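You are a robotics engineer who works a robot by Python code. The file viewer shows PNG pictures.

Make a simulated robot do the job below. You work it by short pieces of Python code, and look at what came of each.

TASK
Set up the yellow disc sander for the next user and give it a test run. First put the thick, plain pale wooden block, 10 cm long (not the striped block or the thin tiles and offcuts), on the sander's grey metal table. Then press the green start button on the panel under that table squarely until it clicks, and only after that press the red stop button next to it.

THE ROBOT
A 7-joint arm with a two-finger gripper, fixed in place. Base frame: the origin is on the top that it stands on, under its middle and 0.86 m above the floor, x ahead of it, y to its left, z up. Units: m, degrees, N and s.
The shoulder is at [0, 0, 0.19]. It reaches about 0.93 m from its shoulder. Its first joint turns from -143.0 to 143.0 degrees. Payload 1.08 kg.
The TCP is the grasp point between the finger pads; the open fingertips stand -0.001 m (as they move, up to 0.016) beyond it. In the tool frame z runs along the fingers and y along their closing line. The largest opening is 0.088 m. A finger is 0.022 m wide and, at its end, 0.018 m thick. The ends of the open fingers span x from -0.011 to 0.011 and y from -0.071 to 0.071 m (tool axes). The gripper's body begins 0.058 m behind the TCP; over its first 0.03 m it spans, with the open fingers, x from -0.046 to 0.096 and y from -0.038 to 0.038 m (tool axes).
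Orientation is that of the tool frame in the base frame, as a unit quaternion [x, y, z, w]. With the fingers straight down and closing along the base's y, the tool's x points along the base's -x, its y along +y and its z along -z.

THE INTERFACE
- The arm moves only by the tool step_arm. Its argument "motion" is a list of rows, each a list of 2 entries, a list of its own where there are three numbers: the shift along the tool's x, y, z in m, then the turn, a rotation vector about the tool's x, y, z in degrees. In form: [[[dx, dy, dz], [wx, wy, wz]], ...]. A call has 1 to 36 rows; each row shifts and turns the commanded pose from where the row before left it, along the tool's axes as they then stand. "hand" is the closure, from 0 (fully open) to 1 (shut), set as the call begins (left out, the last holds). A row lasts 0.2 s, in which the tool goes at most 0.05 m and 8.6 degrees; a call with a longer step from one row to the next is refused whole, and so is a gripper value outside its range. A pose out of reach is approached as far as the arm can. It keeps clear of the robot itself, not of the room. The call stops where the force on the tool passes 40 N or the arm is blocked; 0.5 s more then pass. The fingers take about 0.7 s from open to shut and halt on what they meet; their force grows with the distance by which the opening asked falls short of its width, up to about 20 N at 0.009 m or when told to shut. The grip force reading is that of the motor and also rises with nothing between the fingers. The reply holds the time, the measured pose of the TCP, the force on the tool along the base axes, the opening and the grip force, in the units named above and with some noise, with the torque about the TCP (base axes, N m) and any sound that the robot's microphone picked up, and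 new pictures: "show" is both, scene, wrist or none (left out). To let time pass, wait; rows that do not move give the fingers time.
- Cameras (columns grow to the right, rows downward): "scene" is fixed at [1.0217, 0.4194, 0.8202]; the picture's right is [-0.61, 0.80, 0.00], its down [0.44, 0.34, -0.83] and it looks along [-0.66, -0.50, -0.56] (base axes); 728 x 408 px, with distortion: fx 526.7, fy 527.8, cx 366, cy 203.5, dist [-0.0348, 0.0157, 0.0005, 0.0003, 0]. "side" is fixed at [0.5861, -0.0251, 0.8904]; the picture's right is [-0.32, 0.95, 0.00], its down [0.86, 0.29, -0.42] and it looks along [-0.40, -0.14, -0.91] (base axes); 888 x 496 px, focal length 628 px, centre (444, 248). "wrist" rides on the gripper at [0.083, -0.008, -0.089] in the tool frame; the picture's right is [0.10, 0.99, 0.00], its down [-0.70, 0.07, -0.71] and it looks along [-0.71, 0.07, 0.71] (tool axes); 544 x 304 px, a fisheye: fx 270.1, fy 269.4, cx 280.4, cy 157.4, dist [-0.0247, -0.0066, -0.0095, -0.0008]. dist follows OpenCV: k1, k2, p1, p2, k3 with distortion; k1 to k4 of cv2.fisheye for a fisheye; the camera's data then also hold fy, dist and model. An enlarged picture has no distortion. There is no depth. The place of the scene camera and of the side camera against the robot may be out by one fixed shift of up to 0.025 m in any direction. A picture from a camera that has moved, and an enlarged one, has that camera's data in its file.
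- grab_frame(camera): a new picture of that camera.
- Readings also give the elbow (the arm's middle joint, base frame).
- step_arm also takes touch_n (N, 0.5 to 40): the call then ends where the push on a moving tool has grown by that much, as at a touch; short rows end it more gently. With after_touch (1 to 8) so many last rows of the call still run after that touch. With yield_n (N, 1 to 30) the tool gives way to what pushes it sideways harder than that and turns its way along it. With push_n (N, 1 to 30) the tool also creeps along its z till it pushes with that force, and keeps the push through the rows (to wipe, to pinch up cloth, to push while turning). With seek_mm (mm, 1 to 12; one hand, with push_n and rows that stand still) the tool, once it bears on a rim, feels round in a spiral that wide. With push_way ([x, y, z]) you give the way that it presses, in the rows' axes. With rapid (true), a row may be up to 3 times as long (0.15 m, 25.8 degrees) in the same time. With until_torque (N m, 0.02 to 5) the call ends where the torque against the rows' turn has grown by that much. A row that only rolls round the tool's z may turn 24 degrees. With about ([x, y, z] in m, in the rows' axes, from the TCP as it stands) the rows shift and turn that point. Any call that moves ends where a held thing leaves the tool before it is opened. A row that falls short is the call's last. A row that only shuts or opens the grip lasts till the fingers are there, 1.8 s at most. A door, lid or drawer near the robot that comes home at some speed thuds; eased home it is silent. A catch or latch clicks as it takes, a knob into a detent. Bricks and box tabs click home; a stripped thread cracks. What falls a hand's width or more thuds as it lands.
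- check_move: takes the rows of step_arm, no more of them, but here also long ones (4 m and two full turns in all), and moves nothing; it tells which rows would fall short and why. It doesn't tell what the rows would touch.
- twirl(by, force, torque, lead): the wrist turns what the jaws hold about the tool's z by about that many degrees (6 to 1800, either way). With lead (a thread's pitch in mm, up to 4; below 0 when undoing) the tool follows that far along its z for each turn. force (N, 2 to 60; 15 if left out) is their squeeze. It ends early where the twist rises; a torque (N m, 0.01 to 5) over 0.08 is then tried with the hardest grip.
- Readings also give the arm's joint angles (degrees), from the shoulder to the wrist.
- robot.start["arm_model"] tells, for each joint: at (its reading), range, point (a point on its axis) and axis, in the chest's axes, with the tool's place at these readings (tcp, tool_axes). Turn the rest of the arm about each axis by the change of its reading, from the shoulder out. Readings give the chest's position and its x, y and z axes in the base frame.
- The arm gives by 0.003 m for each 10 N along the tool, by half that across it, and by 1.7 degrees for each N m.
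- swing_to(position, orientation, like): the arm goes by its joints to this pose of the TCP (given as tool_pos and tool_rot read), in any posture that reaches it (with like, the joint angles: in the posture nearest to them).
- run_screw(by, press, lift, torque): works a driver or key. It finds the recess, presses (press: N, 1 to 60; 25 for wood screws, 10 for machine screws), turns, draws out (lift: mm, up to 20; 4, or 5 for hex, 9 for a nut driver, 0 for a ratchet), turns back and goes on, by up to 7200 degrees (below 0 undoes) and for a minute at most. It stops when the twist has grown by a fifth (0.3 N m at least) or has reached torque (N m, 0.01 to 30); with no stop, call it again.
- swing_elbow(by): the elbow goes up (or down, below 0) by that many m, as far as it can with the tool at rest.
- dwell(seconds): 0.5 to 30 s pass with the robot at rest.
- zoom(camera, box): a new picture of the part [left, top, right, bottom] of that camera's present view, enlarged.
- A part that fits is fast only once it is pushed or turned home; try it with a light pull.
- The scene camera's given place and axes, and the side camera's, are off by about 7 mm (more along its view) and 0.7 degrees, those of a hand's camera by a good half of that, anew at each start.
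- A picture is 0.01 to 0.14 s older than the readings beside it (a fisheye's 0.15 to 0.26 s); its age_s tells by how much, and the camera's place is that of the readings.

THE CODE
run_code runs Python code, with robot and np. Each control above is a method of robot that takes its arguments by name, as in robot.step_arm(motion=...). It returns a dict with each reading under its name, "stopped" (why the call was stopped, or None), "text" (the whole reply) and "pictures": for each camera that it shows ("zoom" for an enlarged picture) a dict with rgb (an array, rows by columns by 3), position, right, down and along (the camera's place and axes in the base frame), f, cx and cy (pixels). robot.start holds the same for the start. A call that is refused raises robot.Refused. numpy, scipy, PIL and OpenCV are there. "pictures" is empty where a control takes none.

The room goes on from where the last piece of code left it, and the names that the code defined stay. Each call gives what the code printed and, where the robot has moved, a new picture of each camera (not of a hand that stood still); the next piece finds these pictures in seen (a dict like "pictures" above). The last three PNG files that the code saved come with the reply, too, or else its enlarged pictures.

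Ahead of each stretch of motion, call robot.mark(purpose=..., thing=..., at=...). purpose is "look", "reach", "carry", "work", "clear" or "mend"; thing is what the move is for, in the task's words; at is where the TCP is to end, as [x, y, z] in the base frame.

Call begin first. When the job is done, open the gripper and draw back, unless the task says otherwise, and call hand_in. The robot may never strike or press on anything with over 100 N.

Request:
begin()

```text
The code runs in /workdir/runs/start0.
time_s: 0.0
tool_pos: [0.377, -0.0598, 0.3892]
tool_rot: [0.0, 1.0, 0.0, 0.0]
contact_force: [0.5, 0.5, -0.4]
ft_torque: [0.01, 0.0, -0.02]
grip_width: 0.0883
grip_force: 0.1
joint angles: [7.8, 5.6, 0.8, 18.5, -1.5, 29.7, -8.2]
elbow: [0.1931, -0.0335, 0.641]
chest position: [0.0005, -0.0004, 0.275]
chest axes: [[1.0, 0.0, 0.0], [0.0, 1.0, 0.0], [0.0, 0.0, 1.0]]
at 0 s; pictures: scene, wrist, side
```

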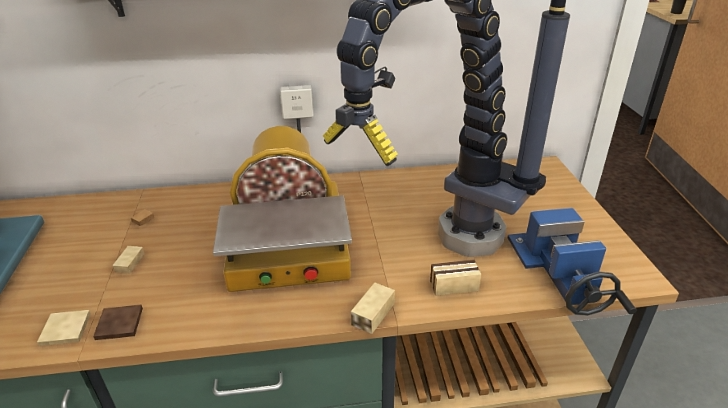

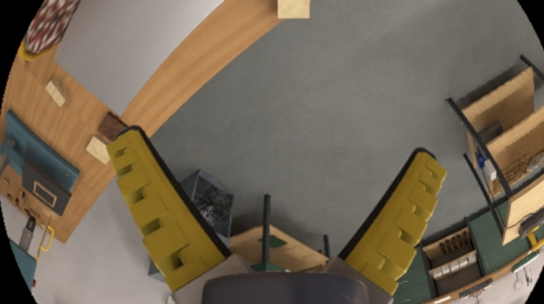

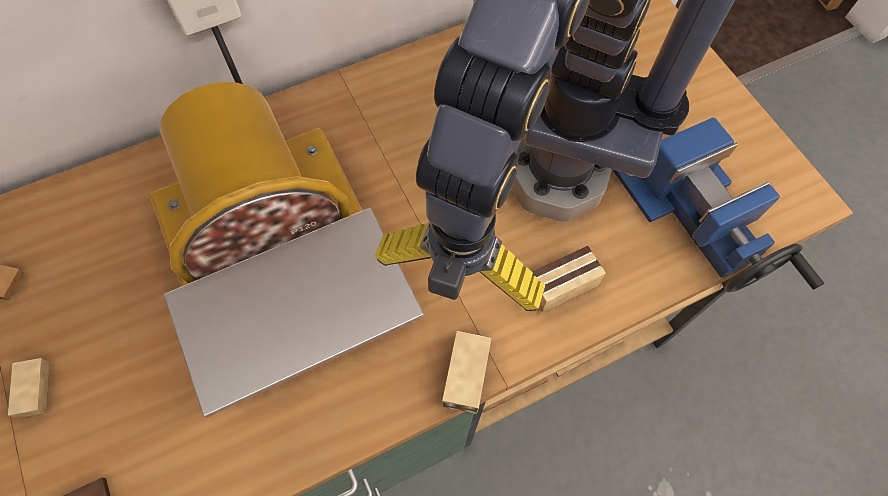

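```python
from PIL import Image
print(robot.start.keys())
print(robot.start['arm_model'])
for k,p in robot.start['pictures'].items():
    print(k,{a:b for a,b in p.items() if a!='rgb'})
def save(p,n): Image.fromarray(p['rgb']).save(n)
z1=robot.zoom(camera='scene',box=[200,180,380,300])['pictures']['zoom'];save(z1,'z1.png')
z2=robot.zoom(camera='scene',box=[330,265,430,345])['pictures']['zoom'];save(z2,'z2.png')
z3=robot.zoom(camera='side',box=[410,315,530,425])['pictures']['zoom'];save(z3,'z3.png')
for z in (z1,z2,z3): print(z['rgb'].shape,{a:b for a,b in z.items() if a!='rgb'})
```

```text
dict_keys(['stopped', 'text', 'time_s', 'tool_pos', 'tool_rot', 'contact_force', 'ft_torque', 'grip_width', 'grip_force', 'joint angles', 'elbow', 'chest position', 'chest axes', 'pictures', 'arm_model'])
{'at': [7.78, 5.6, 0.8, 18.5, -1.54, 29.73, -8.22], 'range': [[-141.0, 141.0], [-24.0, 37.0], [-36.0, 36.0], [-17.0, 37.0], [-164.0, 164.0], [-39.0, 39.0], [-172.0, 172.0]], 'point': [[0.0, 0.0, -0.085], [0.0162, -0.0022, 0.1108], [0.0482, -0.0074, 0.2181], [0.1934, -0.0325, 0.3676], [0.2489, -0.0405, 0.3668], [0.3773, -0.059, 0.2888], [0.3773, -0.059, 0.2288]], 'axis': [[0.0, 0.0, -1.0], [0.4059, 2.9724, 0.0], [1.8969, -0.259, -0.5785], [0.5731, 3.9573, 0.1073], [0.9896, -0.1429, -0.0144], [0.4289, 2.9692, -0.0004], [-0.0001, -0.0001, -1.0]], 'slides': [False, False, False, False, False, False, False], 'tcp': [0.3773, -0.059, 0.1139], 'tool_axes': [[-1.0, 0.0, 0.0001], [0.0, 1.0, -0.0001], [-0.0001, -0.0001, -1.0]]}
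scene {'position': array([1.0217, 0.4194, 0.8202]), 'right': array([-0.6057,  0.7957,  0.    ]), 'down': array([ 0.4447,  0.3386, -0.8292]), 'along': array([-0.6598, -0.5023, -0.559 ]), 'f': 526.7, 'cx': 366.0, 'cy': 203.5, 'fy': 527.8, 'dist': array([-0.0348,  0.0157,  0.0005,  0.0003,  0.    ]), 'model': 'radial', 'age_s': 0.125}
wrist {'position': array([ 0.2937, -0.0674,  0.478 ]), 'right': array([-1.018e-01,  9.948e-01, -5.000e-04]), 'down': array([0.7023, 0.0722, 0.7081]), 'along': array([ 0.7045,  0.0718, -0.7061]), 'f': 270.1, 'cx': 280.4, 'cy': 157.4, 'fy': 269.4, 'dist': array([-0.0247, -0.0066, -0.0095, -0.0008]), 'model': 'fisheye', 'age_s': 0.207}
side {'position': array([ 0.5861, -0.0251,  0.8904]), 'right': array([-0.3249,  0.9457,  0.    ]), 'down': array([ 0.8586,  0.295 , -0.4193]), 'along': array([-0.3965, -0.1362, -0.9079]), 'f': 628.4, 'cx': 444.0, 'cy': 248.0, 'age_s': 0.095}
(409, 728, 3) {'position': array([1.0217, 0.4194, 0.8202]), 'right': array([-0.6057,  0.7957,  0.    ]), 'down': array([ 0.4447,  0.3386, -0.8292]), 'along': array([-0.6598, -0.5023, -0.559 ]), 'f': 1789.9, 'cx': 623.4, 'cy': 80.0, 'age_s': 0.125}
(409, 728, 3) {'position': array([1.0217, 0.4194, 0.8202]), 'right': array([-0.6057,  0.7957,  0.    ]), 'down': array([ 0.4447,  0.3386, -0.8292]), 'along': array([-0.6598, -0.5023, -0.559 ]), 'f': 2685.8, 'cx': 292.3, 'cy': -313.0, 'age_s': 0.125}
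(496, 888, 3) {'position': array([ 0.5861, -0.0251,  0.8904]), 'right': array([-0.3249,  0.9457,  0.    ]), 'down': array([ 0.8586,  0.295 , -0.4193]), 'along': array([-0.3965, -0.1362, -0.9079]), 'f': 2833.6, 'cx': 326.8, 'cy': -302.1, 'age_s': 0.095}
at 0 s; pictures: z1.png, z2.png, z3.png
```

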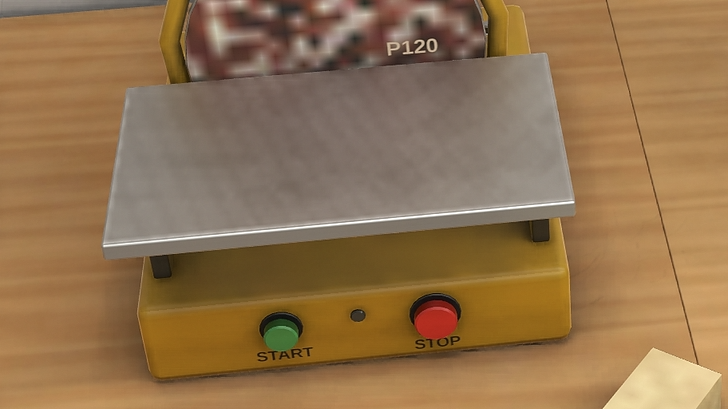

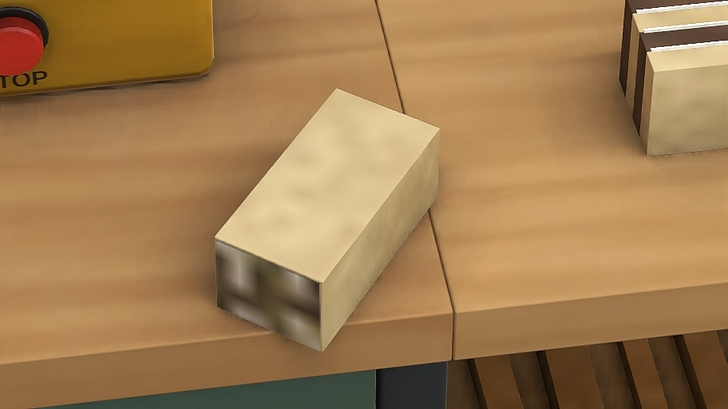

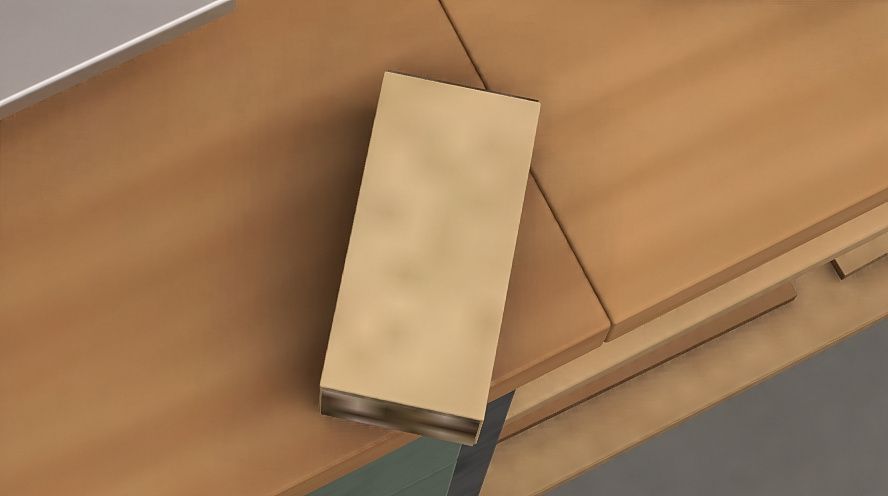

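```python
import cv2
def ray(p,u,v):
    if p.get('model')=='fisheye':
        K=np.array([[p['f'],0,p['cx']],[0,p['fy'],p['cy']],[0,0,1]])
        x,y=cv2.fisheye.undistortPoints(np.array([[[u,v]]],float),K,np.array(p['dist']))[0,0]
    elif p.get('model')=='radial':
        K=np.array([[p['f'],0,p['cx']],[0,p['fy'],p['cy']],[0,0,1]])
        x,y=cv2.undistortPoints(np.array([[[u,v]]],float),K,np.array(p['dist']))[0,0]
    else:
        x,y=(u-p['cx'])/p['f'],(v-p['cy'])/p['f']
    d=x*np.array(p['right'])+y*np.array(p['down'])+np.array(p['along'])
    return np.array(p['position'],float),d/np.linalg.norm(d)
def onz(p,u,v,z):
    o,d=ray(p,u,v);return o+d*(z-o[2])/d[2]
def tri(*obs):
    A=np.zeros((3,3));b=np.zeros(3);rs=[ray(*o) for o in obs]
    for o,d in rs:
        M=np.eye(3)-np.outer(d,d);A+=M;b+=M@o
    X=np.linalg.solve(A,b)
    return X,[round(float(np.linalg.norm(np.cross(X-o,d))),4) for o,d in rs]
np.set_printoptions(precision=4,suppress=True)
B=[]
for a,b in [((337,89),(386,72)),((440,128),(540,102)),((323,283),(484,420)),((215,238),(320,386))]:
    X,e=tri((z2,*a),(z3,*b));print(X,e);B.append(X)
print([np.linalg.norm(B[i]-B[(i+1)%4]) for i in range(4)])
print('bottom',tri((z2,323,351),(z3,477,445)),tri((z2,217,308),(z3,320,414)))
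print('edge',tri((z2,453,313),(z3,610,324)))
z4=robot.zoom(camera='side',box=[140,185,440,425])['pictures']['zoom'];save(z4,'z4.png')
z5=robot.zoom(camera='side',box=[360,130,640,320])['pictures']['zoom'];save(z5,'z5.png')
z6=robot.zoom(camera='scene',box=[300,90,530,265])['pictures']['zoom'];save(z6,'z6.png')
```

```text
[ 0.3235 -0.0922  0.0264] [0.0035, 0.0035]
[ 0.3168 -0.043   0.0264] [0.0038, 0.0038]
[ 0.4168 -0.03    0.0255] [0.0034, 0.0034]
[ 0.4232 -0.08    0.0249] [0.0034, 0.0034]
[np.float64(0.0496505848506149), np.float64(0.10084217332343393), np.float64(0.050400960539730366), np.float64(0.10044513773955945)]
bottom (array([ 0.4172, -0.0298, -0.0133]), [0.0038, 0.0038]) (array([ 0.4239, -0.0795, -0.0148]), [0.0037, 0.0037])
edge (array([ 0.3664, -0.0009, -0.0162]), [0.004, 0.004])
at 0 s; pictures: z4.png, z5.png, z6.png
```

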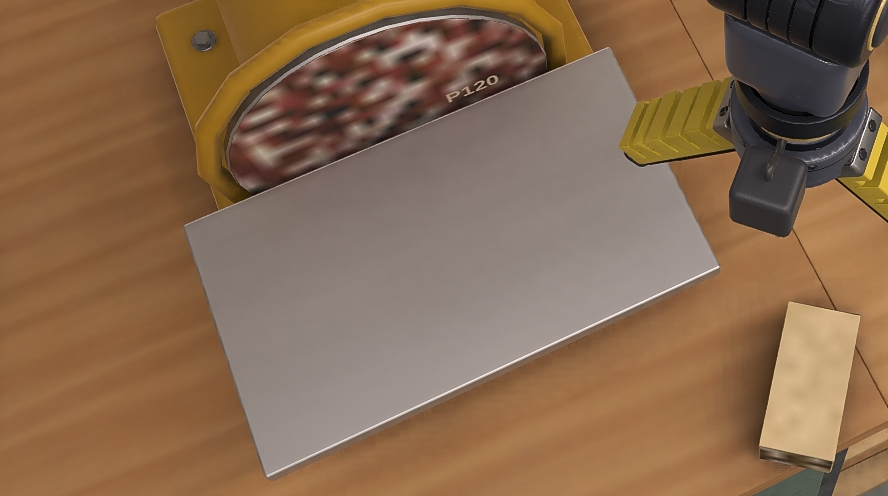

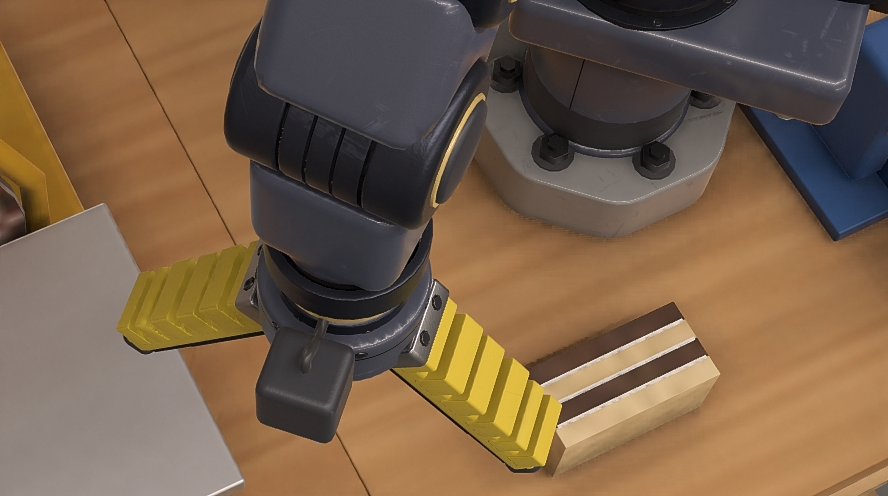

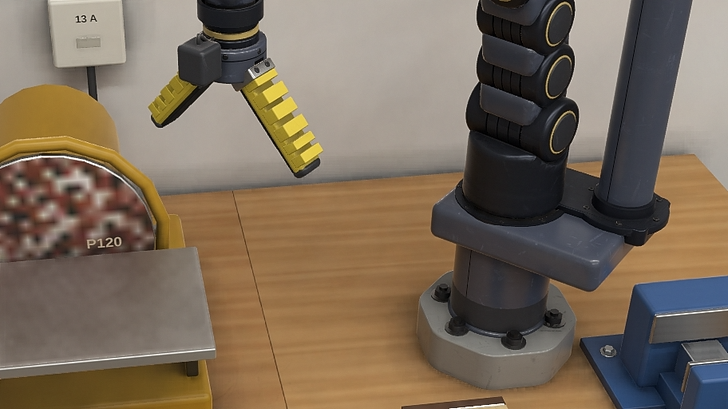

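```python
print('tips')
L=tri((z6,157,124),(z5,138,347));R=tri((z6,307,172),(z5,527,468));print(L,R,(L[0]+R[0])/2)
print('bolts')
bs=[tri((z6,*a),(z5,*b)) for a,b in [((443,287),(508,64)),((457,321),(554,142)),((514,334),(657,151))]]
print(bs)
P=np.array([b[0][:2] for b in bs]);A=np.c_[2*P,np.ones(3)];s=np.linalg.solve(A,(P**2).sum(1));print('centre',s[:2],np.sqrt(s[2]+s[:2]@s[:2]))
print('table')
T=[]
for a,b in [((127,88),(185,225)),((547,53),(610,47)),((575,201),(719,266)),((103,245),(266,476))]:
    X,e=tri((z1,*a),(z4,*b));print(X,e);T.append(X)
print([np.linalg.norm(T[i]-T[(i+1)%4]) for i in range(4)])
z7=robot.zoom(camera='scene',box=[315,95,415,175])['pictures']['zoom'];save(z7,'z7.png')
z8=robot.zoom(camera='scene',box=[225,245,355,300])['pictures']['zoom'];save(z8,'z8.png')
w0=robot.grab_frame(camera='wrist')['pictures']['wrist']
Image.fromarray(w0['rgb']).resize((1632,912),Image.LANCZOS).save('w0.png')
```

```text
tips
(array([ 0.3954, -0.1469,  0.3836]), [0.0006, 0.0006]) (array([ 0.394 , -0.01  ,  0.3871]), [0.0028, 0.0028]) [ 0.3947 -0.0784  0.3853]
bolts
[(array([ 0.0187, -0.0814,  0.0474]), [0.0037, 0.0037]), (array([ 0.0604, -0.0404,  0.044 ]), [0.0039, 0.0039]), (array([0.0477, 0.0193, 0.0462]), [0.0041, 0.0041])]
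centre [ 0.0013 -0.0219] 0.06199845632647778
table
[ 0.4343 -0.4489  0.1443] [0.0019, 0.0019]
[ 0.2362 -0.2475  0.1484] [0.0024, 0.0024]
[ 0.3532 -0.13    0.1476] [0.0027, 0.0027]
[ 0.5524 -0.3297  0.1446] [0.0025, 0.0025]
[np.float64(0.28258862841500015), np.float64(0.1658142005963478), np.float64(0.2820527194090771), np.float64(0.16780251069695204)]
at 0 s; pictures: z7.png, z8.png, w0.png
```

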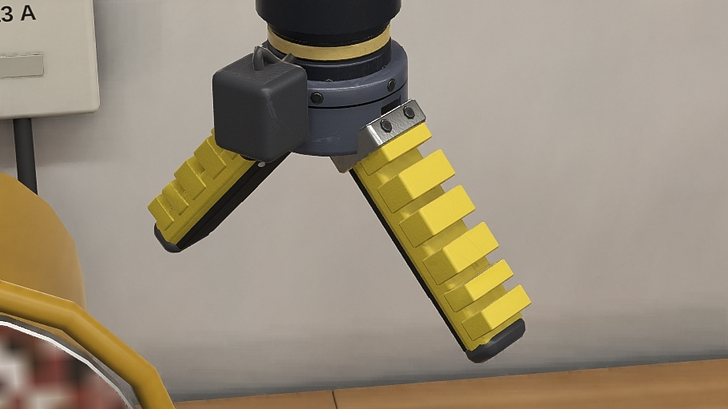

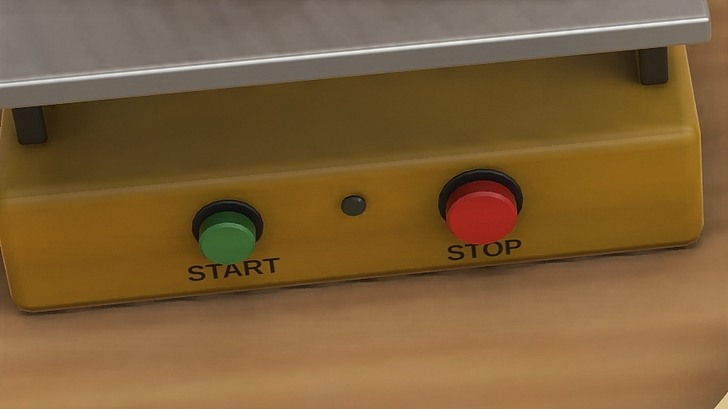

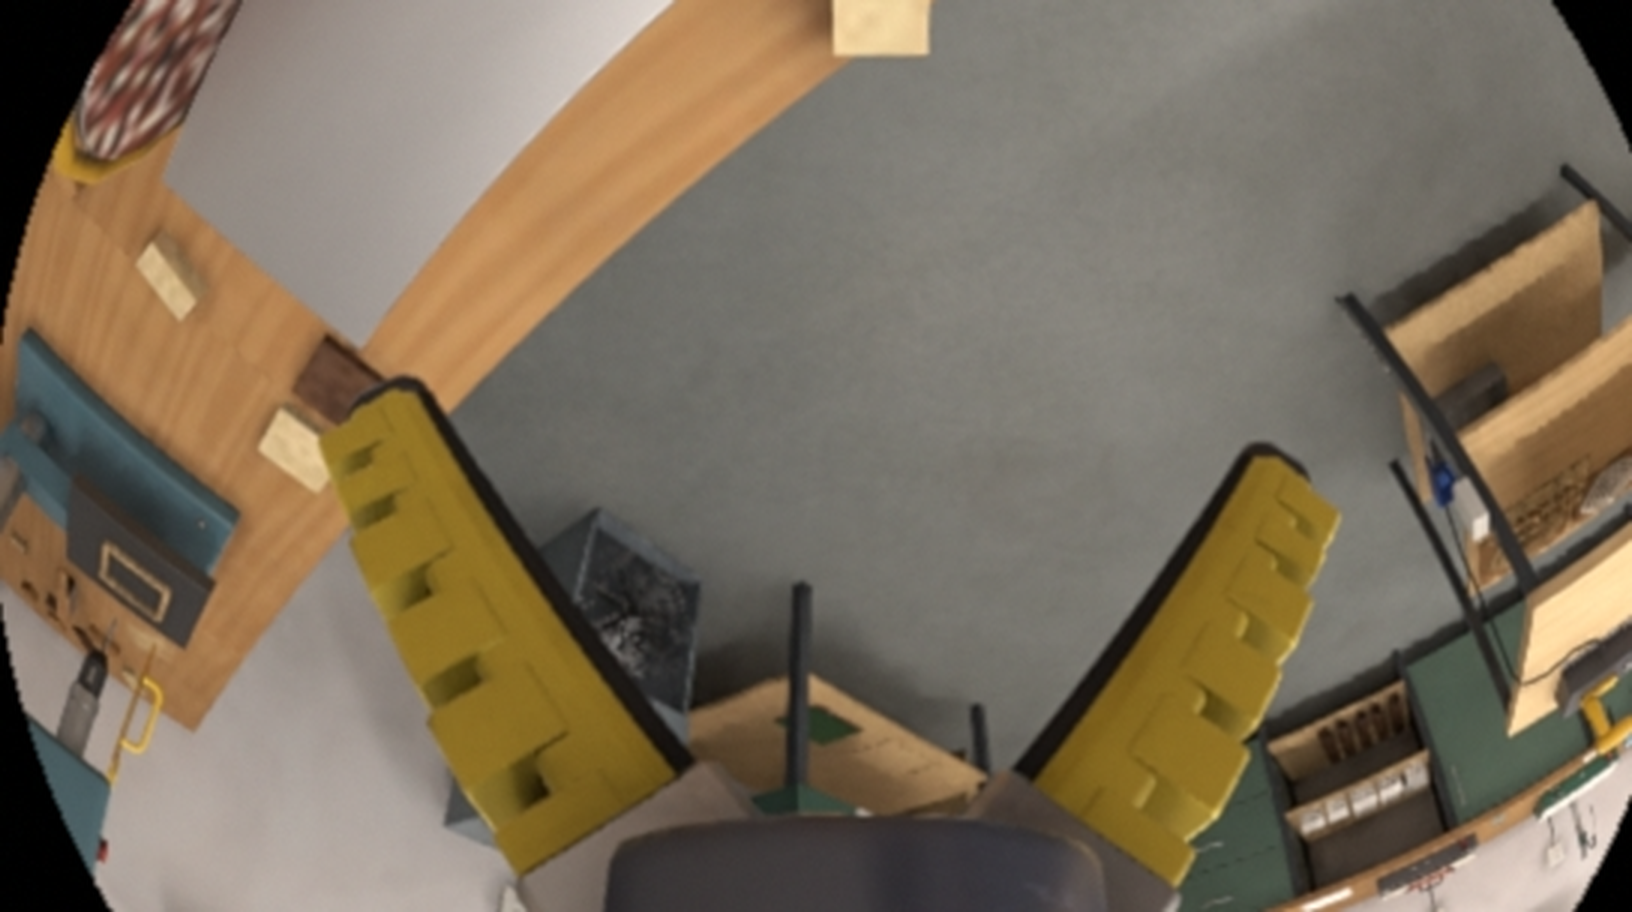

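```python
z9=robot.zoom(camera='wrist',box=[0,0,330,185])['pictures']['zoom'];save(z9,'z9.png')
print(z9['rgb'].shape,{a:b for a,b in z9.items() if a!='rgb'})
z10=robot.zoom(camera='scene',box=[20,200,230,355])['pictures']['zoom'];save(z10,'z10.png')
z11=robot.zoom(camera='side',box=[0,340,200,496])['pictures']['zoom'];save(z11,'z11.png')
```

```text
(544, 544, 3) {'position': array([ 0.2937, -0.0674,  0.478 ]), 'right': array([-0.1018,  0.9948, -0.0005]), 'down': array([0.7023, 0.0722, 0.7081]), 'along': array([ 0.7045,  0.0718, -0.7061]), 'f': 230.7, 'cx': 494.5, 'cy': 494.5, 'age_s': 0.207}
at 0 s; pictures: z9.png, z10.png, z11.png
```

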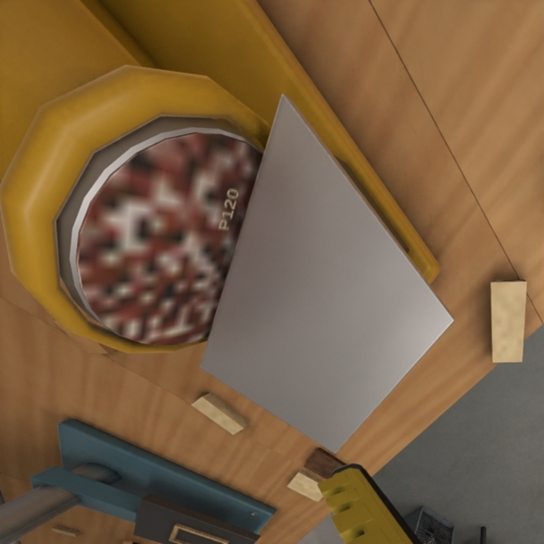

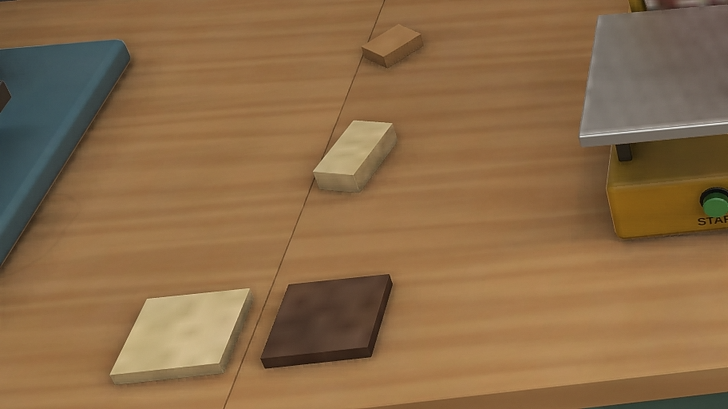

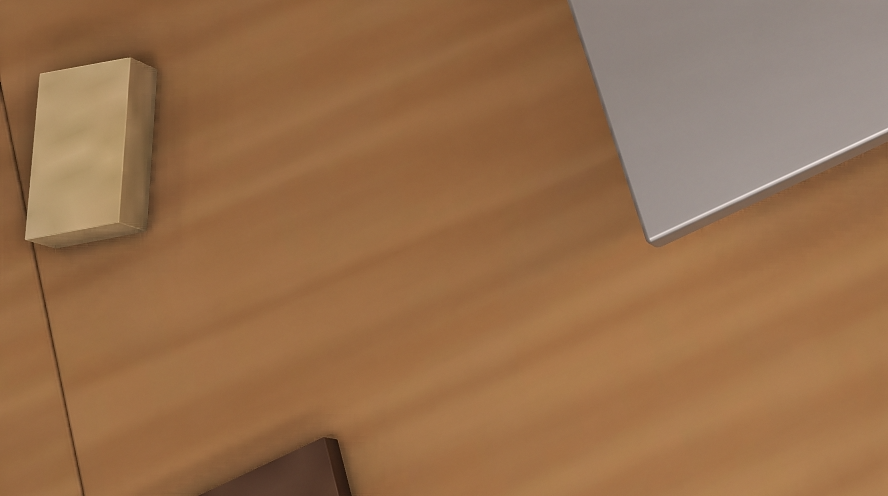

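```python
from scipy.optimize import least_squares
from scipy.spatial.transform import Rotation as Rot, Slerp
S,D,W='scene','side','wrist'
obs={
'b0':[(S,z2,337,89),(D,z3,386,72),(W,z9,491,282)],
'b1':[(S,z2,440,128),(D,z3,540,102),(W,z9,526,281.5)],
'b2':[(S,z2,323,283),(D,z3,484,420),(W,z9,522,361.5)],
'b3':[(S,z2,215,238),(D,z3,320,386),(W,z9,493,362)],
'c2':[(S,z2,323,351),(D,z3,477,445)],
'c3':[(S,z2,217,308),(D,z3,320,414)],
't0':[(S,z1,127,88),(D,z4,185,225),(W,z9,201,367)],
't1':[(S,z1,547,53),(D,z4,610,47),(W,z9,283,94)],
't2':[(S,z1,575,201),(D,z4,719,266),(W,z9,453.5,320)],
't3':[(S,z1,103,245),(D,z4,266,476),(W,z9,336,454)],
'o0':[(S,z10,353,121),(D,z11,40,73)],
'o1':[(S,z10,393,123),(D,z11,131,58)],
'o2':[(S,z10,354,175),(D,z11,120,222)],
'o3':[(S,z10,313,171),(D,z11,25,239)],
'p2':[(S,z10,359,192),(D,z11,146,231)],
'k0':[(S,z6,443,287),(D,z5,508,64)],
'k1':[(S,z6,457,321),(D,z5,554,142)],
'k2':[(S,z6,514,334),(D,z5,657,151)],
'fl':[(S,z7,167,245),(D,z5,140,347)],
'fr':[(S,z7,480,357),(D,z5,527,468)],
}
def cray(c,p,u,v,cp):
    o,d=ray(p,u,v)
    t,r=cp[c]
    if c==W:
        A=np.c_[p['right'],p['down'],p['along']]
        return o+A@t,Rot.from_rotvec(A@r).apply(d)
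    return o+t+cp['shift'],Rot.from_rotvec(r).apply(d)
def fit(obs,extra=None):
    names=list(obs)
    X0=[tri(*[o[1:] for o in obs[n]])[0] for n in names]
    def unpack(x):
        cp={'shift':x[:3],S:(x[3:6],x[6:9]),D:(x[9:12],x[12:15]),W:(x[15:18],x[18:21])}
        return cp,dict(zip(names,x[21:].reshape(-1,3)))
    def res(x):
        cp,P=unpack(x);r=[cp['shift']/0.015]
        for c,s in ((S,1),(D,1),(W,.55)): r+=[cp[c][0]/(0.005*s),cp[c][1]/np.radians(0.45*s)]
        for n in names:
            for c,p,u,v in obs[n]:
                o,d=cray(c,p,u,v,cp);r.append(np.cross(P[n]-o,d)/(0.002 if n[0] in 'kf' else 0.001 if c==W else 0.0007))
        q=[P['c2'][2],P['c3'][2],P['p2'][2]]+[P['t%d'%i][2]-P['t0'][2] for i in (1,2,3)]+[P['b%d'%i][2]-P['b0'][2] for i in (1,2,3)]
        rr=[np.linalg.norm(P['k%d'%i][:2]) for i in range(3)];q+=[rr[0]-rr[1],rr[2]-rr[1]]
        r.append(np.array(q)/0.001)
        m=(P['fl']+P['fr'])/2;r.append((m-[0.377+0.009,-0.0595,0.392])/[0.003,0.002,0.004])
        if extra: r.append(extra(P))
        return np.concatenate(r)
    s=least_squares(res,np.r_[np.zeros(21),np.ravel(X0)],x_scale=0.01)
    print('cost',s.cost)
    return unpack(s.x)
cp,P=fit(obs)
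print(cp['shift']);[print(c,cp[c][0],np.degrees(cp[c][1])) for c in (S,D,W)]
for n in P: print(n,P[n])
def conz(c,p,u,v,z):
    o,d=cray(c,p,u,v,cp);return o+d*(z-o[2])/d[2]
def conplane(c,p,u,v,q,n):
    o,d=cray(c,p,u,v,cp);return o+d*((q-o)@n)/(d@n)
tc=sum(P['t%d'%i] for i in range(4))/4
e=(P['t1']+P['t2']-P['t0']-P['t3']);e[2]=0;e/=np.linalg.norm(e)
n=np.array([e[1],-e[0],0]);print(tc,e,n)
loc=lambda X:np.array([(X-tc)@n,(X-tc)@e,X[2]])
for i in range(4):print(loc(P['t%d'%i]))
pl=conz(S,z8,25,311,0.004);pr=conz(S,z8,695,245,0.004);print('panel',loc(pl),loc(pr))
for nm,uv in dict(gring=(227,222),rring=(481,195),topL=(15,200),topR=(695,130)).items(): print(nm,loc(conplane(S,z8,*uv,(pl+pr)/2,n)))
print('bench edge',loc(conz(S,z2,453,313,0)),loc(conz(S,z10,728,370,0)))
```

```text
cost 7.183162071348874
[-0.0085  0.0159  0.0078]
scene [-0.0024  0.0011 -0.0005] [-0.3386 -0.2601 -0.3295]
side [0.0015 0.0007 0.0013] [ 0.4434  0.2748 -0.2637]
wrist [-0.0003  0.0003  0.0024] [-0.0622  0.0331  0.0669]
b0 [ 0.3153 -0.0701  0.039 ]
b1 [ 0.3092 -0.0211  0.0391]
b2 [ 0.409  -0.0084  0.039 ]
b3 [ 0.4151 -0.058   0.0389]
c2 [ 0.4092 -0.0083  0.0002]
c3 [ 0.416  -0.0575 -0.0002]
t0 [ 0.4251 -0.423   0.1598]
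t1 [ 0.2273 -0.2246  0.1599]
t2 [ 0.3448 -0.1079  0.1598]
t3 [ 0.543  -0.3053  0.1602]
o0 [ 0.5575 -0.652   0.0193]
o1 [ 0.5385 -0.6156  0.0221]
o2 [ 0.602  -0.5799  0.0205]
o3 [ 0.6213 -0.6137  0.0212]
p2 [ 0.6024 -0.5803  0.0001]
k0 [ 0.0108 -0.0576  0.0585]
k1 [ 0.0558 -0.0169  0.0581]
k2 [0.0403 0.0421 0.0573]
fl [ 0.3857 -0.1259  0.3928]
fr [0.3862 0.0084 0.394 ]
[ 0.385  -0.2652  0.1599] [-0.7073  0.7069  0.    ] [0.7069 0.7073 0.    ]
[-0.0833 -0.1398  0.1598]
[-0.0828  0.1403  0.1599]
[0.0828 0.1396 0.1598]
[ 0.0833 -0.1401  0.1602]
panel [ 0.0325 -0.1354  0.004 ] [0.0337 0.136  0.004 ]
gring [ 0.0331 -0.0508  0.0409]
rring [0.0331 0.0503 0.0419]
topL [ 0.0331 -0.1304  0.0629]
topR [0.0331 0.1376 0.065 ]
bench edge [0.1862 0.2202 0.    ] [ 0.1895 -0.0436  0.    ]
at 0 s; pictures: none, as the robot has not moved
```

```python
up=np.array([0,0,1.])
cur=[np.array(robot.start['tool_pos']),Rot.from_quat(robot.start['tool_rot'])]
def rows_of(poses,start=None):
    p,R=start or cur;rows=[]
    for q,Q in poses:
        rows.append([R.inv().apply(np.array(q)-p).tolist(),np.degrees((R.inv()*Q).as_rotvec()).tolist()]);p,R=np.array(q),Q
    return rows
def down(yaw): return Rot.from_euler('z',yaw,degrees=True)*Rot.from_quat([0,1,0,0])
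def G(a,b,z): 
    X=tc+a*n+b*e;X[2]=z;return X
def pressR(tilt,roll=0):
    t=np.radians(tilt);z=-n*np.cos(t)-up*np.sin(t);x=e;return Rot.from_matrix(np.c_[x,np.cross(z,x),z])*Rot.from_euler('z',roll,degrees=True)
bc=sum(P['b%d'%i] for i in range(4))/4
d=P['b2']+P['b3']-P['b0']-P['b1'];byaw=np.degrees(np.arctan2(d[1],d[0]));print(bc,byaw)
pre=[([bc[0],bc[1],0.022],down(byaw)),([bc[0],bc[1],0.23],down(byaw)),(G(0.015,0,0.23),down(-45)),(G(0.015,0,0.182),down(-45)),(G(0.015,0,0.25),down(-45))]
print(robot.check_move(motion=rows_of(pre))['text'])
for roll in (0,-90,180):
  for tilt in (5,15,25,35):
    R=pressR(tilt,roll)
    r=robot.check_move(motion=rows_of([pre[-1],(G(0.16,-0.03,0.2),pressR(55,roll)),(G(0.11,-0.05,0.05),R),(G(0.06,-0.05,0.045),R),(G(0.085,0.05,0.045),R),(G(0.06,0.05,0.045),R)]))
    print(roll,tilt,R.apply([1,0,0]),r['text'])
```

```text
[ 0.3621 -0.0394  0.039 ] 7.077073751566688
every row is in reach
0 5 [-0.7073  0.7069 -0.    ] would fall short: row 2, 3, 4, 5, 6 (row 2: joint 6 at its end (1 is at the shoulder); short by 0.017 m and 3.0 degrees; no clear posture reaches the last pose from here; it does with the tool turned by [11.0, -11.0, 0.0] degrees about the base axes)
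0 15 [-0.7073  0.7069  0.    ] would fall short: row 2, 3, 4, 5 (row 2: joint 6 at its end (1 is at the shoulder); short by 0.017 m and 3.0 degrees; another posture of the arm reaches the last pose)
0 25 [-0.7073  0.7069  0.    ] would fall short: row 2, 3, 4, 5 (row 2: joint 6 at its end (1 is at the shoulder); short by 0.017 m and 3.0 degrees; another posture of the arm reaches the last pose)
0 35 [-0.7073  0.7069  0.    ] would fall short: row 2, 3, 4 (row 2: joint 6 at its end (1 is at the shoulder); short by 0.017 m and 3.0 degrees; another posture of the arm reaches the last pose)
-90 5 [-0.0616 -0.0616  0.9962] would fall short: row 2, 3, 4, 5, 6 (row 2: joint 6 at its end (1 is at the shoulder); short by 0.037 m and 22.0 degrees; no clear posture reaches the last pose from here; it does with the tool turned by [-1.0, -1.0, 15.0] degrees about the base axes)
-90 15 [-0.183  -0.1831  0.9659] would fall short: row 2, 3, 4, 5 (row 2: joint 6 at its end (1 is at the shoulder); short by 0.037 m and 22.0 degrees; another posture of the arm reaches the last pose)
-90 25 [-0.2987 -0.2989  0.9063] would fall short: row 2, 3, 4, 5 (row 2: joint 6 at its end (1 is at the shoulder); short by 0.037 m and 22.0 degrees; another posture of the arm reaches the last pose)
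-90 35 [-0.4055 -0.4057  0.8192] would fall short: row 2, 3, 4 (row 2: joint 6 at its end (1 is at the shoulder); short by 0.037 m and 22.0 degrees; another posture of the arm reaches the last pose)
180 5 [ 0.7073 -0.7069 -0.    ] would fall short: row 2, 3, 4, 5, 6 (row 2: joint 6, 7 at its end (1 is at the shoulder); short by 0.02 m and 22.0 degrees; no clear posture reaches the last pose from here; it does with the tool turned by [11.0, -11.0, 0.0] degrees about the base axes)
180 15 [ 0.7073 -0.7069 -0.    ] would fall short: row 2, 3, 4, 5, 6 (row 2: joint 6, 7 at its end (1 is at the shoulder); short by 0.02 m and 22.0 degrees; another posture of the arm reaches the last pose)
180 25 [ 0.7073 -0.7069 -0.    ] would fall short: row 2, 3, 4, 5, 6 (row 2: joint 6, 7 at its end (1 is at the shoulder); short by 0.02 m and 22.0 degrees; another posture of the arm reaches the last pose)
180 35 [ 0.7073 -0.7069 -0.    ] would fall short: row 2, 3, 4, 5, 6 (row 2: joint 6, 7 at its end (1 is at the shoulder); short by 0.02 m and 22.0 degrees; another posture of the arm reaches the last pose)
at 0 s; pictures: scene, wrist, side
```

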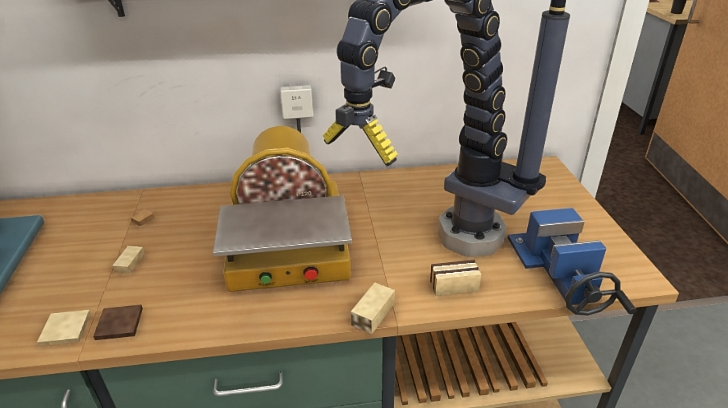

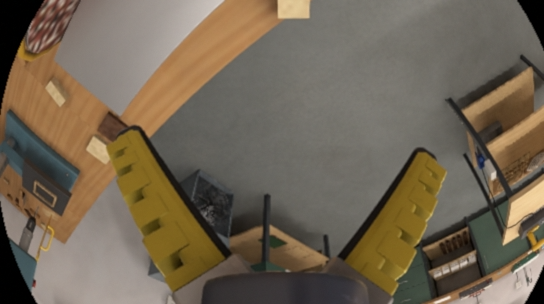

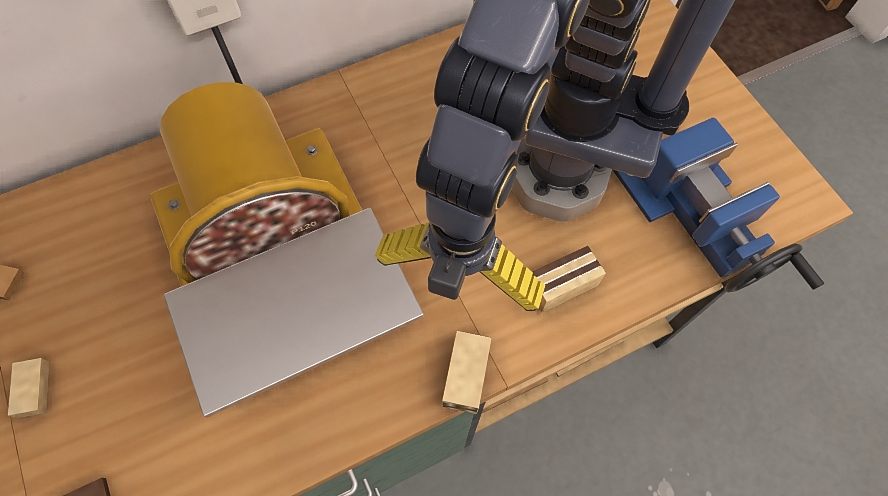

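```python
def pR(tilt,yaw=0,roll=0): return Rot.from_euler('z',yaw,degrees=True)*pressR(tilt,roll)
TIP=0.016
def tipPose(a,b,z,R): return (G(a,b,z)-R.apply([0,0,TIP]),R)
for b in (-0.05,0.05):
 for tilt,yaw in [(0,0),(10,0),(15,0),(20,0),(25,0),(30,0),(0,15),(0,25),(10,10),(10,20),(15,15),(20,10),(20,20)]:
    R=pR(tilt,yaw)
    r=robot.check_move(motion=rows_of([pre[-1],(G(0.16,0.03,0.2),pressR(90)),(G(0.13,0.03,0.06),pressR(70)),tipPose(0.055,b,0.042,R)]))
    print(b,tilt,yaw,r['text'])
```

```text
-0.05 0 0 would fall short: row 4 (row 4: joint 2, 6 at its end (1 is at the shoulder); short by 0.054 m and 37.0 degrees; no clear posture reaches the last pose from here; it does with the tool turned by [15.0, -15.0, 21.0] degrees about the base axes)
-0.05 10 0 would fall short: row 4 (row 4: joint 2, 6 at its end (1 is at the shoulder); short by 0.046 m and 28.0 degrees; no clear posture reaches the last pose from here; it does with the tool turned by [12.0, -18.0, 21.0] degrees about the base axes)
-0.05 15 0 would fall short: row 4 (row 4: joint 2, 6 at its end (1 is at the shoulder); short by 0.042 m and 23.0 degrees; no clear posture reaches the last pose from here; it does with the tool turned by [11.0, -19.0, 20.0] degrees about the base axes)
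-0.05 20 0 would fall short: row 4 (row 4: joint 2, 6 at its end (1 is at the shoulder); short by 0.037 m and 19.0 degrees; no clear posture reaches the last pose from here; it does with the tool turned by [5.0, -10.0, 10.0] degrees about the base axes)
-0.05 25 0 would fall short: row 4 (row 4: joint 2, 6 at its end (1 is at the shoulder); short by 0.031 m and 14.0 degrees; no clear posture reaches the last pose from here; it does with the tool turned by [4.0, -11.0, 10.0] degrees about the base axes)
-0.05 30 0 would fall short: row 4 (row 4: joint 2, 6 at its end (1 is at the shoulder); short by 0.026 m and 10.0 degrees; no clear posture reaches the last pose from here; it does with the tool turned by [11.0, -11.0, 0.0] degrees about the base axes)
-0.05 0 15 would fall short: row 4 (row 4: joint 2, 6 at its end (1 is at the shoulder); short by 0.034 m and 25.0 degrees; no clear posture reaches the last pose from here; it does with the tool turned by [9.0, -5.0, 11.0] degrees about the base axes)
-0.05 0 25 would fall short: row 4 (row 4: joint 2 at its end (1 is at the shoulder); short by 0.015 m and 11.0 degrees; no clear posture reaches the last pose from here; it does with the tool turned by [14.0, -5.0, 0.0] degrees about the base axes)
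-0.05 10 10 would fall short: row 4 (row 4: joint 2, 6 at its end (1 is at the shoulder); short by 0.033 m and 20.0 degrees; no clear posture reaches the last pose from here; it does with the tool turned by [8.0, -8.0, 10.0] degrees about the base axes)
-0.05 10 20 would fall short: row 4 (row 4: joint 2 at its end (1 is at the shoulder); short by 0.01 m and 6.0 degrees; no clear posture reaches the last pose from here; it does with the tool turned by [14.0, -6.0, 0.0] degrees about the base axes)
-0.05 15 15 would fall short: row 4 (row 4: joint 2 at its end (1 is at the shoulder); short by 0.014 m and 8.0 degrees; no clear posture reaches the last pose from here; it does with the tool turned by [13.0, -7.0, 0.0] degrees about the base axes)
-0.05 20 10 would fall short: row 4 (row 4: joint 2, 6 at its end (1 is at the shoulder); short by 0.018 m and 9.0 degrees; no clear posture reaches the last pose from here; it does with the tool turned by [12.0, -9.0, 0.0] degrees about the base axes)
-0.05 20 20 every row is in reach
0.05 0 0 would fall short: row 4 (row 4: joint 2, 6 at its end (1 is at the shoulder); short by 0.016 m and 20.0 degrees; no clear posture reaches the last pose from here; it does with the tool turned by [11.0, -11.0, 0.0] degrees about the base axes)
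0.05 10 0 would fall short: row 4 (row 4: joint 2, 6 at its end (1 is at the shoulder); short by 0.006 m and 7.0 degrees; no clear posture reaches the last pose from here; it does with the tool turned by [11.0, -11.0, 0.0] degrees about the base axes)
0.05 15 0 every row is in reach
0.05 20 0 every row is in reach
0.05 25 0 every row is in reach
0.05 30 0 every row is in reach
0.05 0 15 every row is in reach
0.05 0 25 every row is in reach
0.05 10 10 every row is in reach
0.05 10 20 every row is in reach
0.05 15 15 every row is in reach
0.05 20 10 every row is in reach
0.05 20 20 every row is in reach
at 0 s; pictures: scene, wrist, side
```

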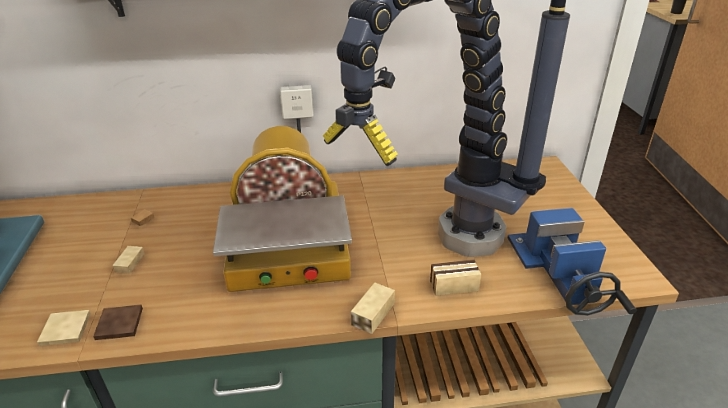

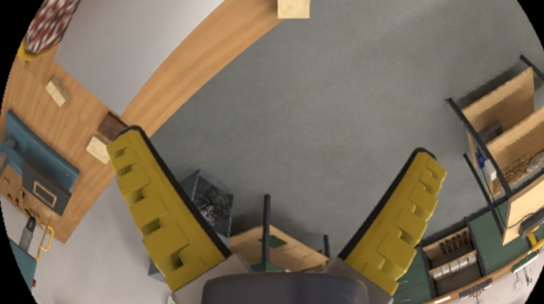

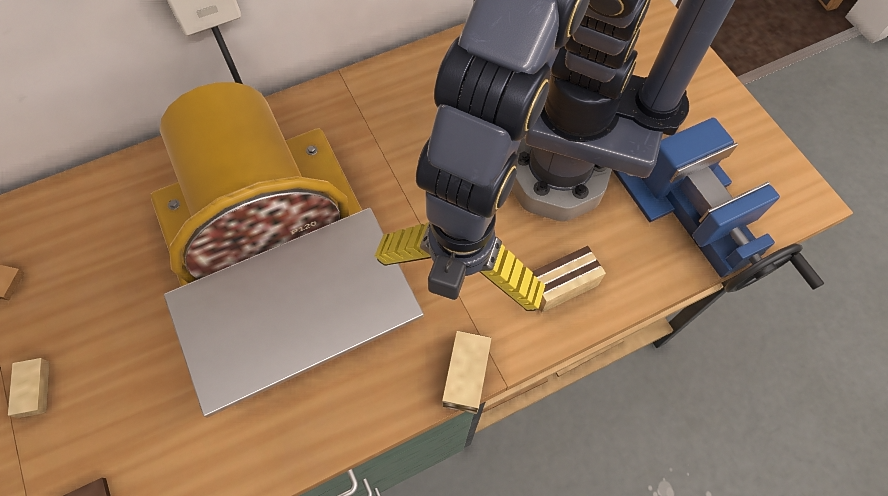

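```python
def ok(poses,start=None):
    t=robot.check_move(motion=rows_of(poses,start))['text'];return t.startswith('every'),t
for tilt in (12,16,20,24,28,32,36):
  for yaw in range(0,36,2):
    R=pR(tilt,yaw)
    o,t=ok([pre[-1],(G(0.16,0.03,0.2),pressR(90)),(G(0.13,0.03,0.06),pR(70,yaw)),tipPose(0.07,0.0,0.042,R),tipPose(0.06,-0.05,0.042,R),tipPose(0.04,-0.05,0.042,R)])
    if 'another posture' in t: print('   ',tilt,yaw,t)
    if o: print(tilt,yaw,'angle',np.degrees(np.arccos(R.apply([0,0,1])@-n)));break
  else: print(tilt,'none',t)
z12=robot.zoom(camera='scene',box=[250,260,330,295])['pictures']['zoom'];save(z12,'z12.png')
```

```text
12 20 would fall short: row 5 (row 5: joint 2 at its end (1 is at the shoulder); short by 0.016 m and 0.0 degrees; another posture of the arm reaches the last pose)
12 22 angle 24.91650874307131
    16 18 would fall short: row 5 (row 5: joint 2 at its end (1 is at the shoulder); short by 0.009 m and 0.0 degrees; another posture of the arm reaches the last pose)
16 20 angle 25.405979648816526
    20 14 would fall short: row 5 (row 5: joint 2 at its end (1 is at the shoulder); short by 0.017 m and 0.0 degrees; another posture of the arm reaches the last pose)
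    20 16 would fall short: row 5 (row 5: joint 2 at its end (1 is at the shoulder); short by 0.007 m and 0.0 degrees; another posture of the arm reaches the last pose)
20 18 angle 26.657965008003906
    24 12 would fall short: row 5 (row 5: joint 2 at its end (1 is at the shoulder); short by 0.014 m and 0.0 degrees; another posture of the arm reaches the last pose)
24 14 angle 27.574553495347644
    28 10 would fall short: row 5 (row 5: joint 2 at its end (1 is at the shoulder); short by 0.009 m and 0.0 degrees; another posture of the arm reaches the last pose)
28 12 angle 30.270742538409163
    32 6 would fall short: row 5 (row 5: joint 2, 6 at its end (1 is at the shoulder); short by 0.016 m and 0.0 degrees; another posture of the arm reaches the last pose)
    32 8 would fall short: row 5 (row 5: joint 2 at its end (1 is at the shoulder); short by 0.007 m and 0.0 degrees; another posture of the arm reaches the last pose)
32 10 angle 33.367045721819906
    36 4 would fall short: row 5 (row 5: joint 2, 6 at its end (1 is at the shoulder); short by 0.012 m and 0.0 degrees; another posture of the arm reaches the last pose)
    36 6 would fall short: row 5 (row 5: joint 2 at its end (1 is at the shoulder); short by 0.004 m and 0.0 degrees; another posture of the arm reaches the last pose)
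36 8 angle 36.76054345765209
at 0 s; pictures: scene, wrist, side, z12.png
```

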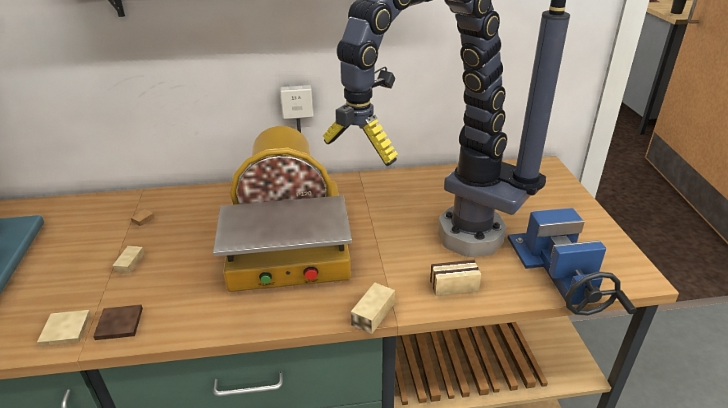

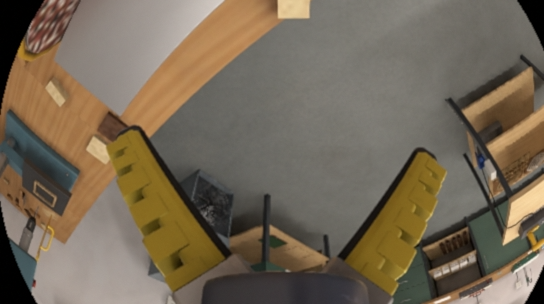

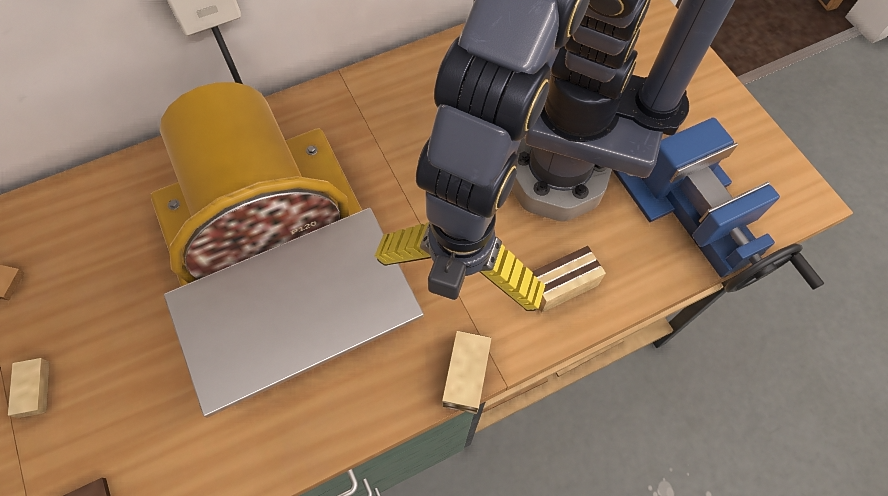

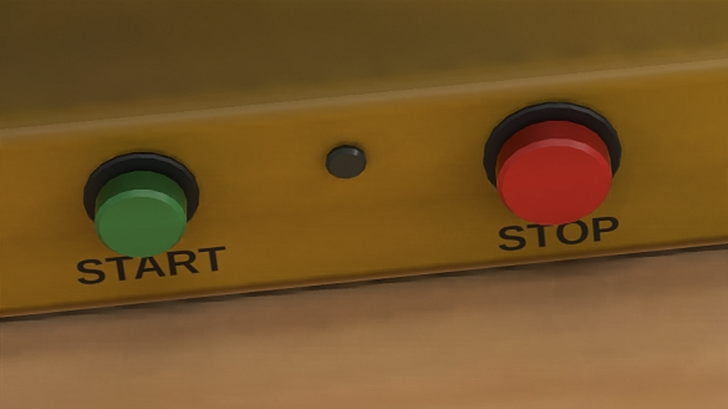

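```python
from scipy.interpolate import PchipInterpolator
from scipy.spatial.transform import RotationSpline
def path(wps,step=0.035,ang=7.0,start=None,ease=True):
    pts=[start or tuple(cur)]+[(np.array(p,float),R) for p,R in wps]
    s=[0]
    for (p,R),(q,Q) in zip(pts,pts[1:]): s.append(s[-1]+max(np.linalg.norm(q-p)/step,np.degrees((R.inv()*Q).magnitude())/ang,1e-3))
    s=np.array(s);f=PchipInterpolator(s,np.array([p for p,_ in pts]))
    R0=pts[0][1];g=PchipInterpolator(s,np.array([(R0.inv()*R).as_rotvec() for _,R in pts]))
    N=max(2,int(np.ceil(s[-1])))
    while True:
        w=np.ones(N)
        if ease and N>=4: w[0]=w[-1]=0.4;w[1]=w[-2]=0.8
        t=np.cumsum(w)/w.sum()*s[-1]
        out=[(f(x),R0*Rot.from_rotvec(g(x))) for x in t]
        rw=np.array(rows_of(out,pts[0]))
        if np.linalg.norm(rw[:,0],axis=1).max()<=min(0.049,step*1.3) and np.linalg.norm(rw[:,1],axis=1).max()<=8.4: return out
        N+=1
log=[]
def go(poses,**k):
    r=robot.step_arm(motion=rows_of(poses),**k)
    if r['stopped']: cur[:]=[np.array(r['tool_pos']),Rot.from_quat(r['tool_rot'])]
    else: cur[:]=[np.array(poses[-1][0]),poses[-1][1]]
    log.append(r);print(r['text']);print('aim',poses[-1][0],'rot err',np.degrees((poses[-1][1].inv()*Rot.from_quat(r['tool_rot'])).as_rotvec()))
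    return r
Rb=down(byaw)
pp=path([([0.372,-0.018,0.18],down(byaw*0.8)),([bc[0],bc[1],0.085],Rb)])
print(len(pp),ok(pp))
robot.mark(purpose='reach',thing='thick plain pale wooden block',at=[float(bc[0]),float(bc[1]),0.022])
r=go(pp,hand=0.1)
a1=robot.zoom(camera='scene',box=[310,220,440,345])['pictures']['zoom'];save(a1,'a1.png')
w1=robot.grab_frame(camera='wrist')['pictures']['wrist']
Image.fromarray(w1['rgb']).resize((1632,912),Image.LANCZOS).save('w1.png')
```

```text
9 (True, 'every row is in reach')
time_s: 2.4
tool_pos: [0.3624, -0.0398, 0.0856]
tool_rot: [-0.062, 0.998, 0.0, 0.001]
contact_force: [0.0, 0.0, -0.3]
ft_torque: [0.03, 0.0, 0.02]
grip_width: 0.0796
grip_force: 1.4
joint angles: [5.9, 14.2, 0.6, 29.2, -2.5, 6.8, -11.5]
elbow: [0.3024, -0.0346, 0.4717]
joints allow a turn about the tool's z of: [220.0, -200.0]
chest position: [0.0005, -0.0004, 0.275]
chest axes: [[1.0, 0.0, 0.0], [0.0, 1.0, 0.0], [0.0, 0.0, 1.0]]
aim [ 0.3621 -0.0394  0.085 ] rot err [ 0.0071 -0.1144 -0.0327]
at 2 s; pictures: scene, wrist, side, a1.png, w1.png
```

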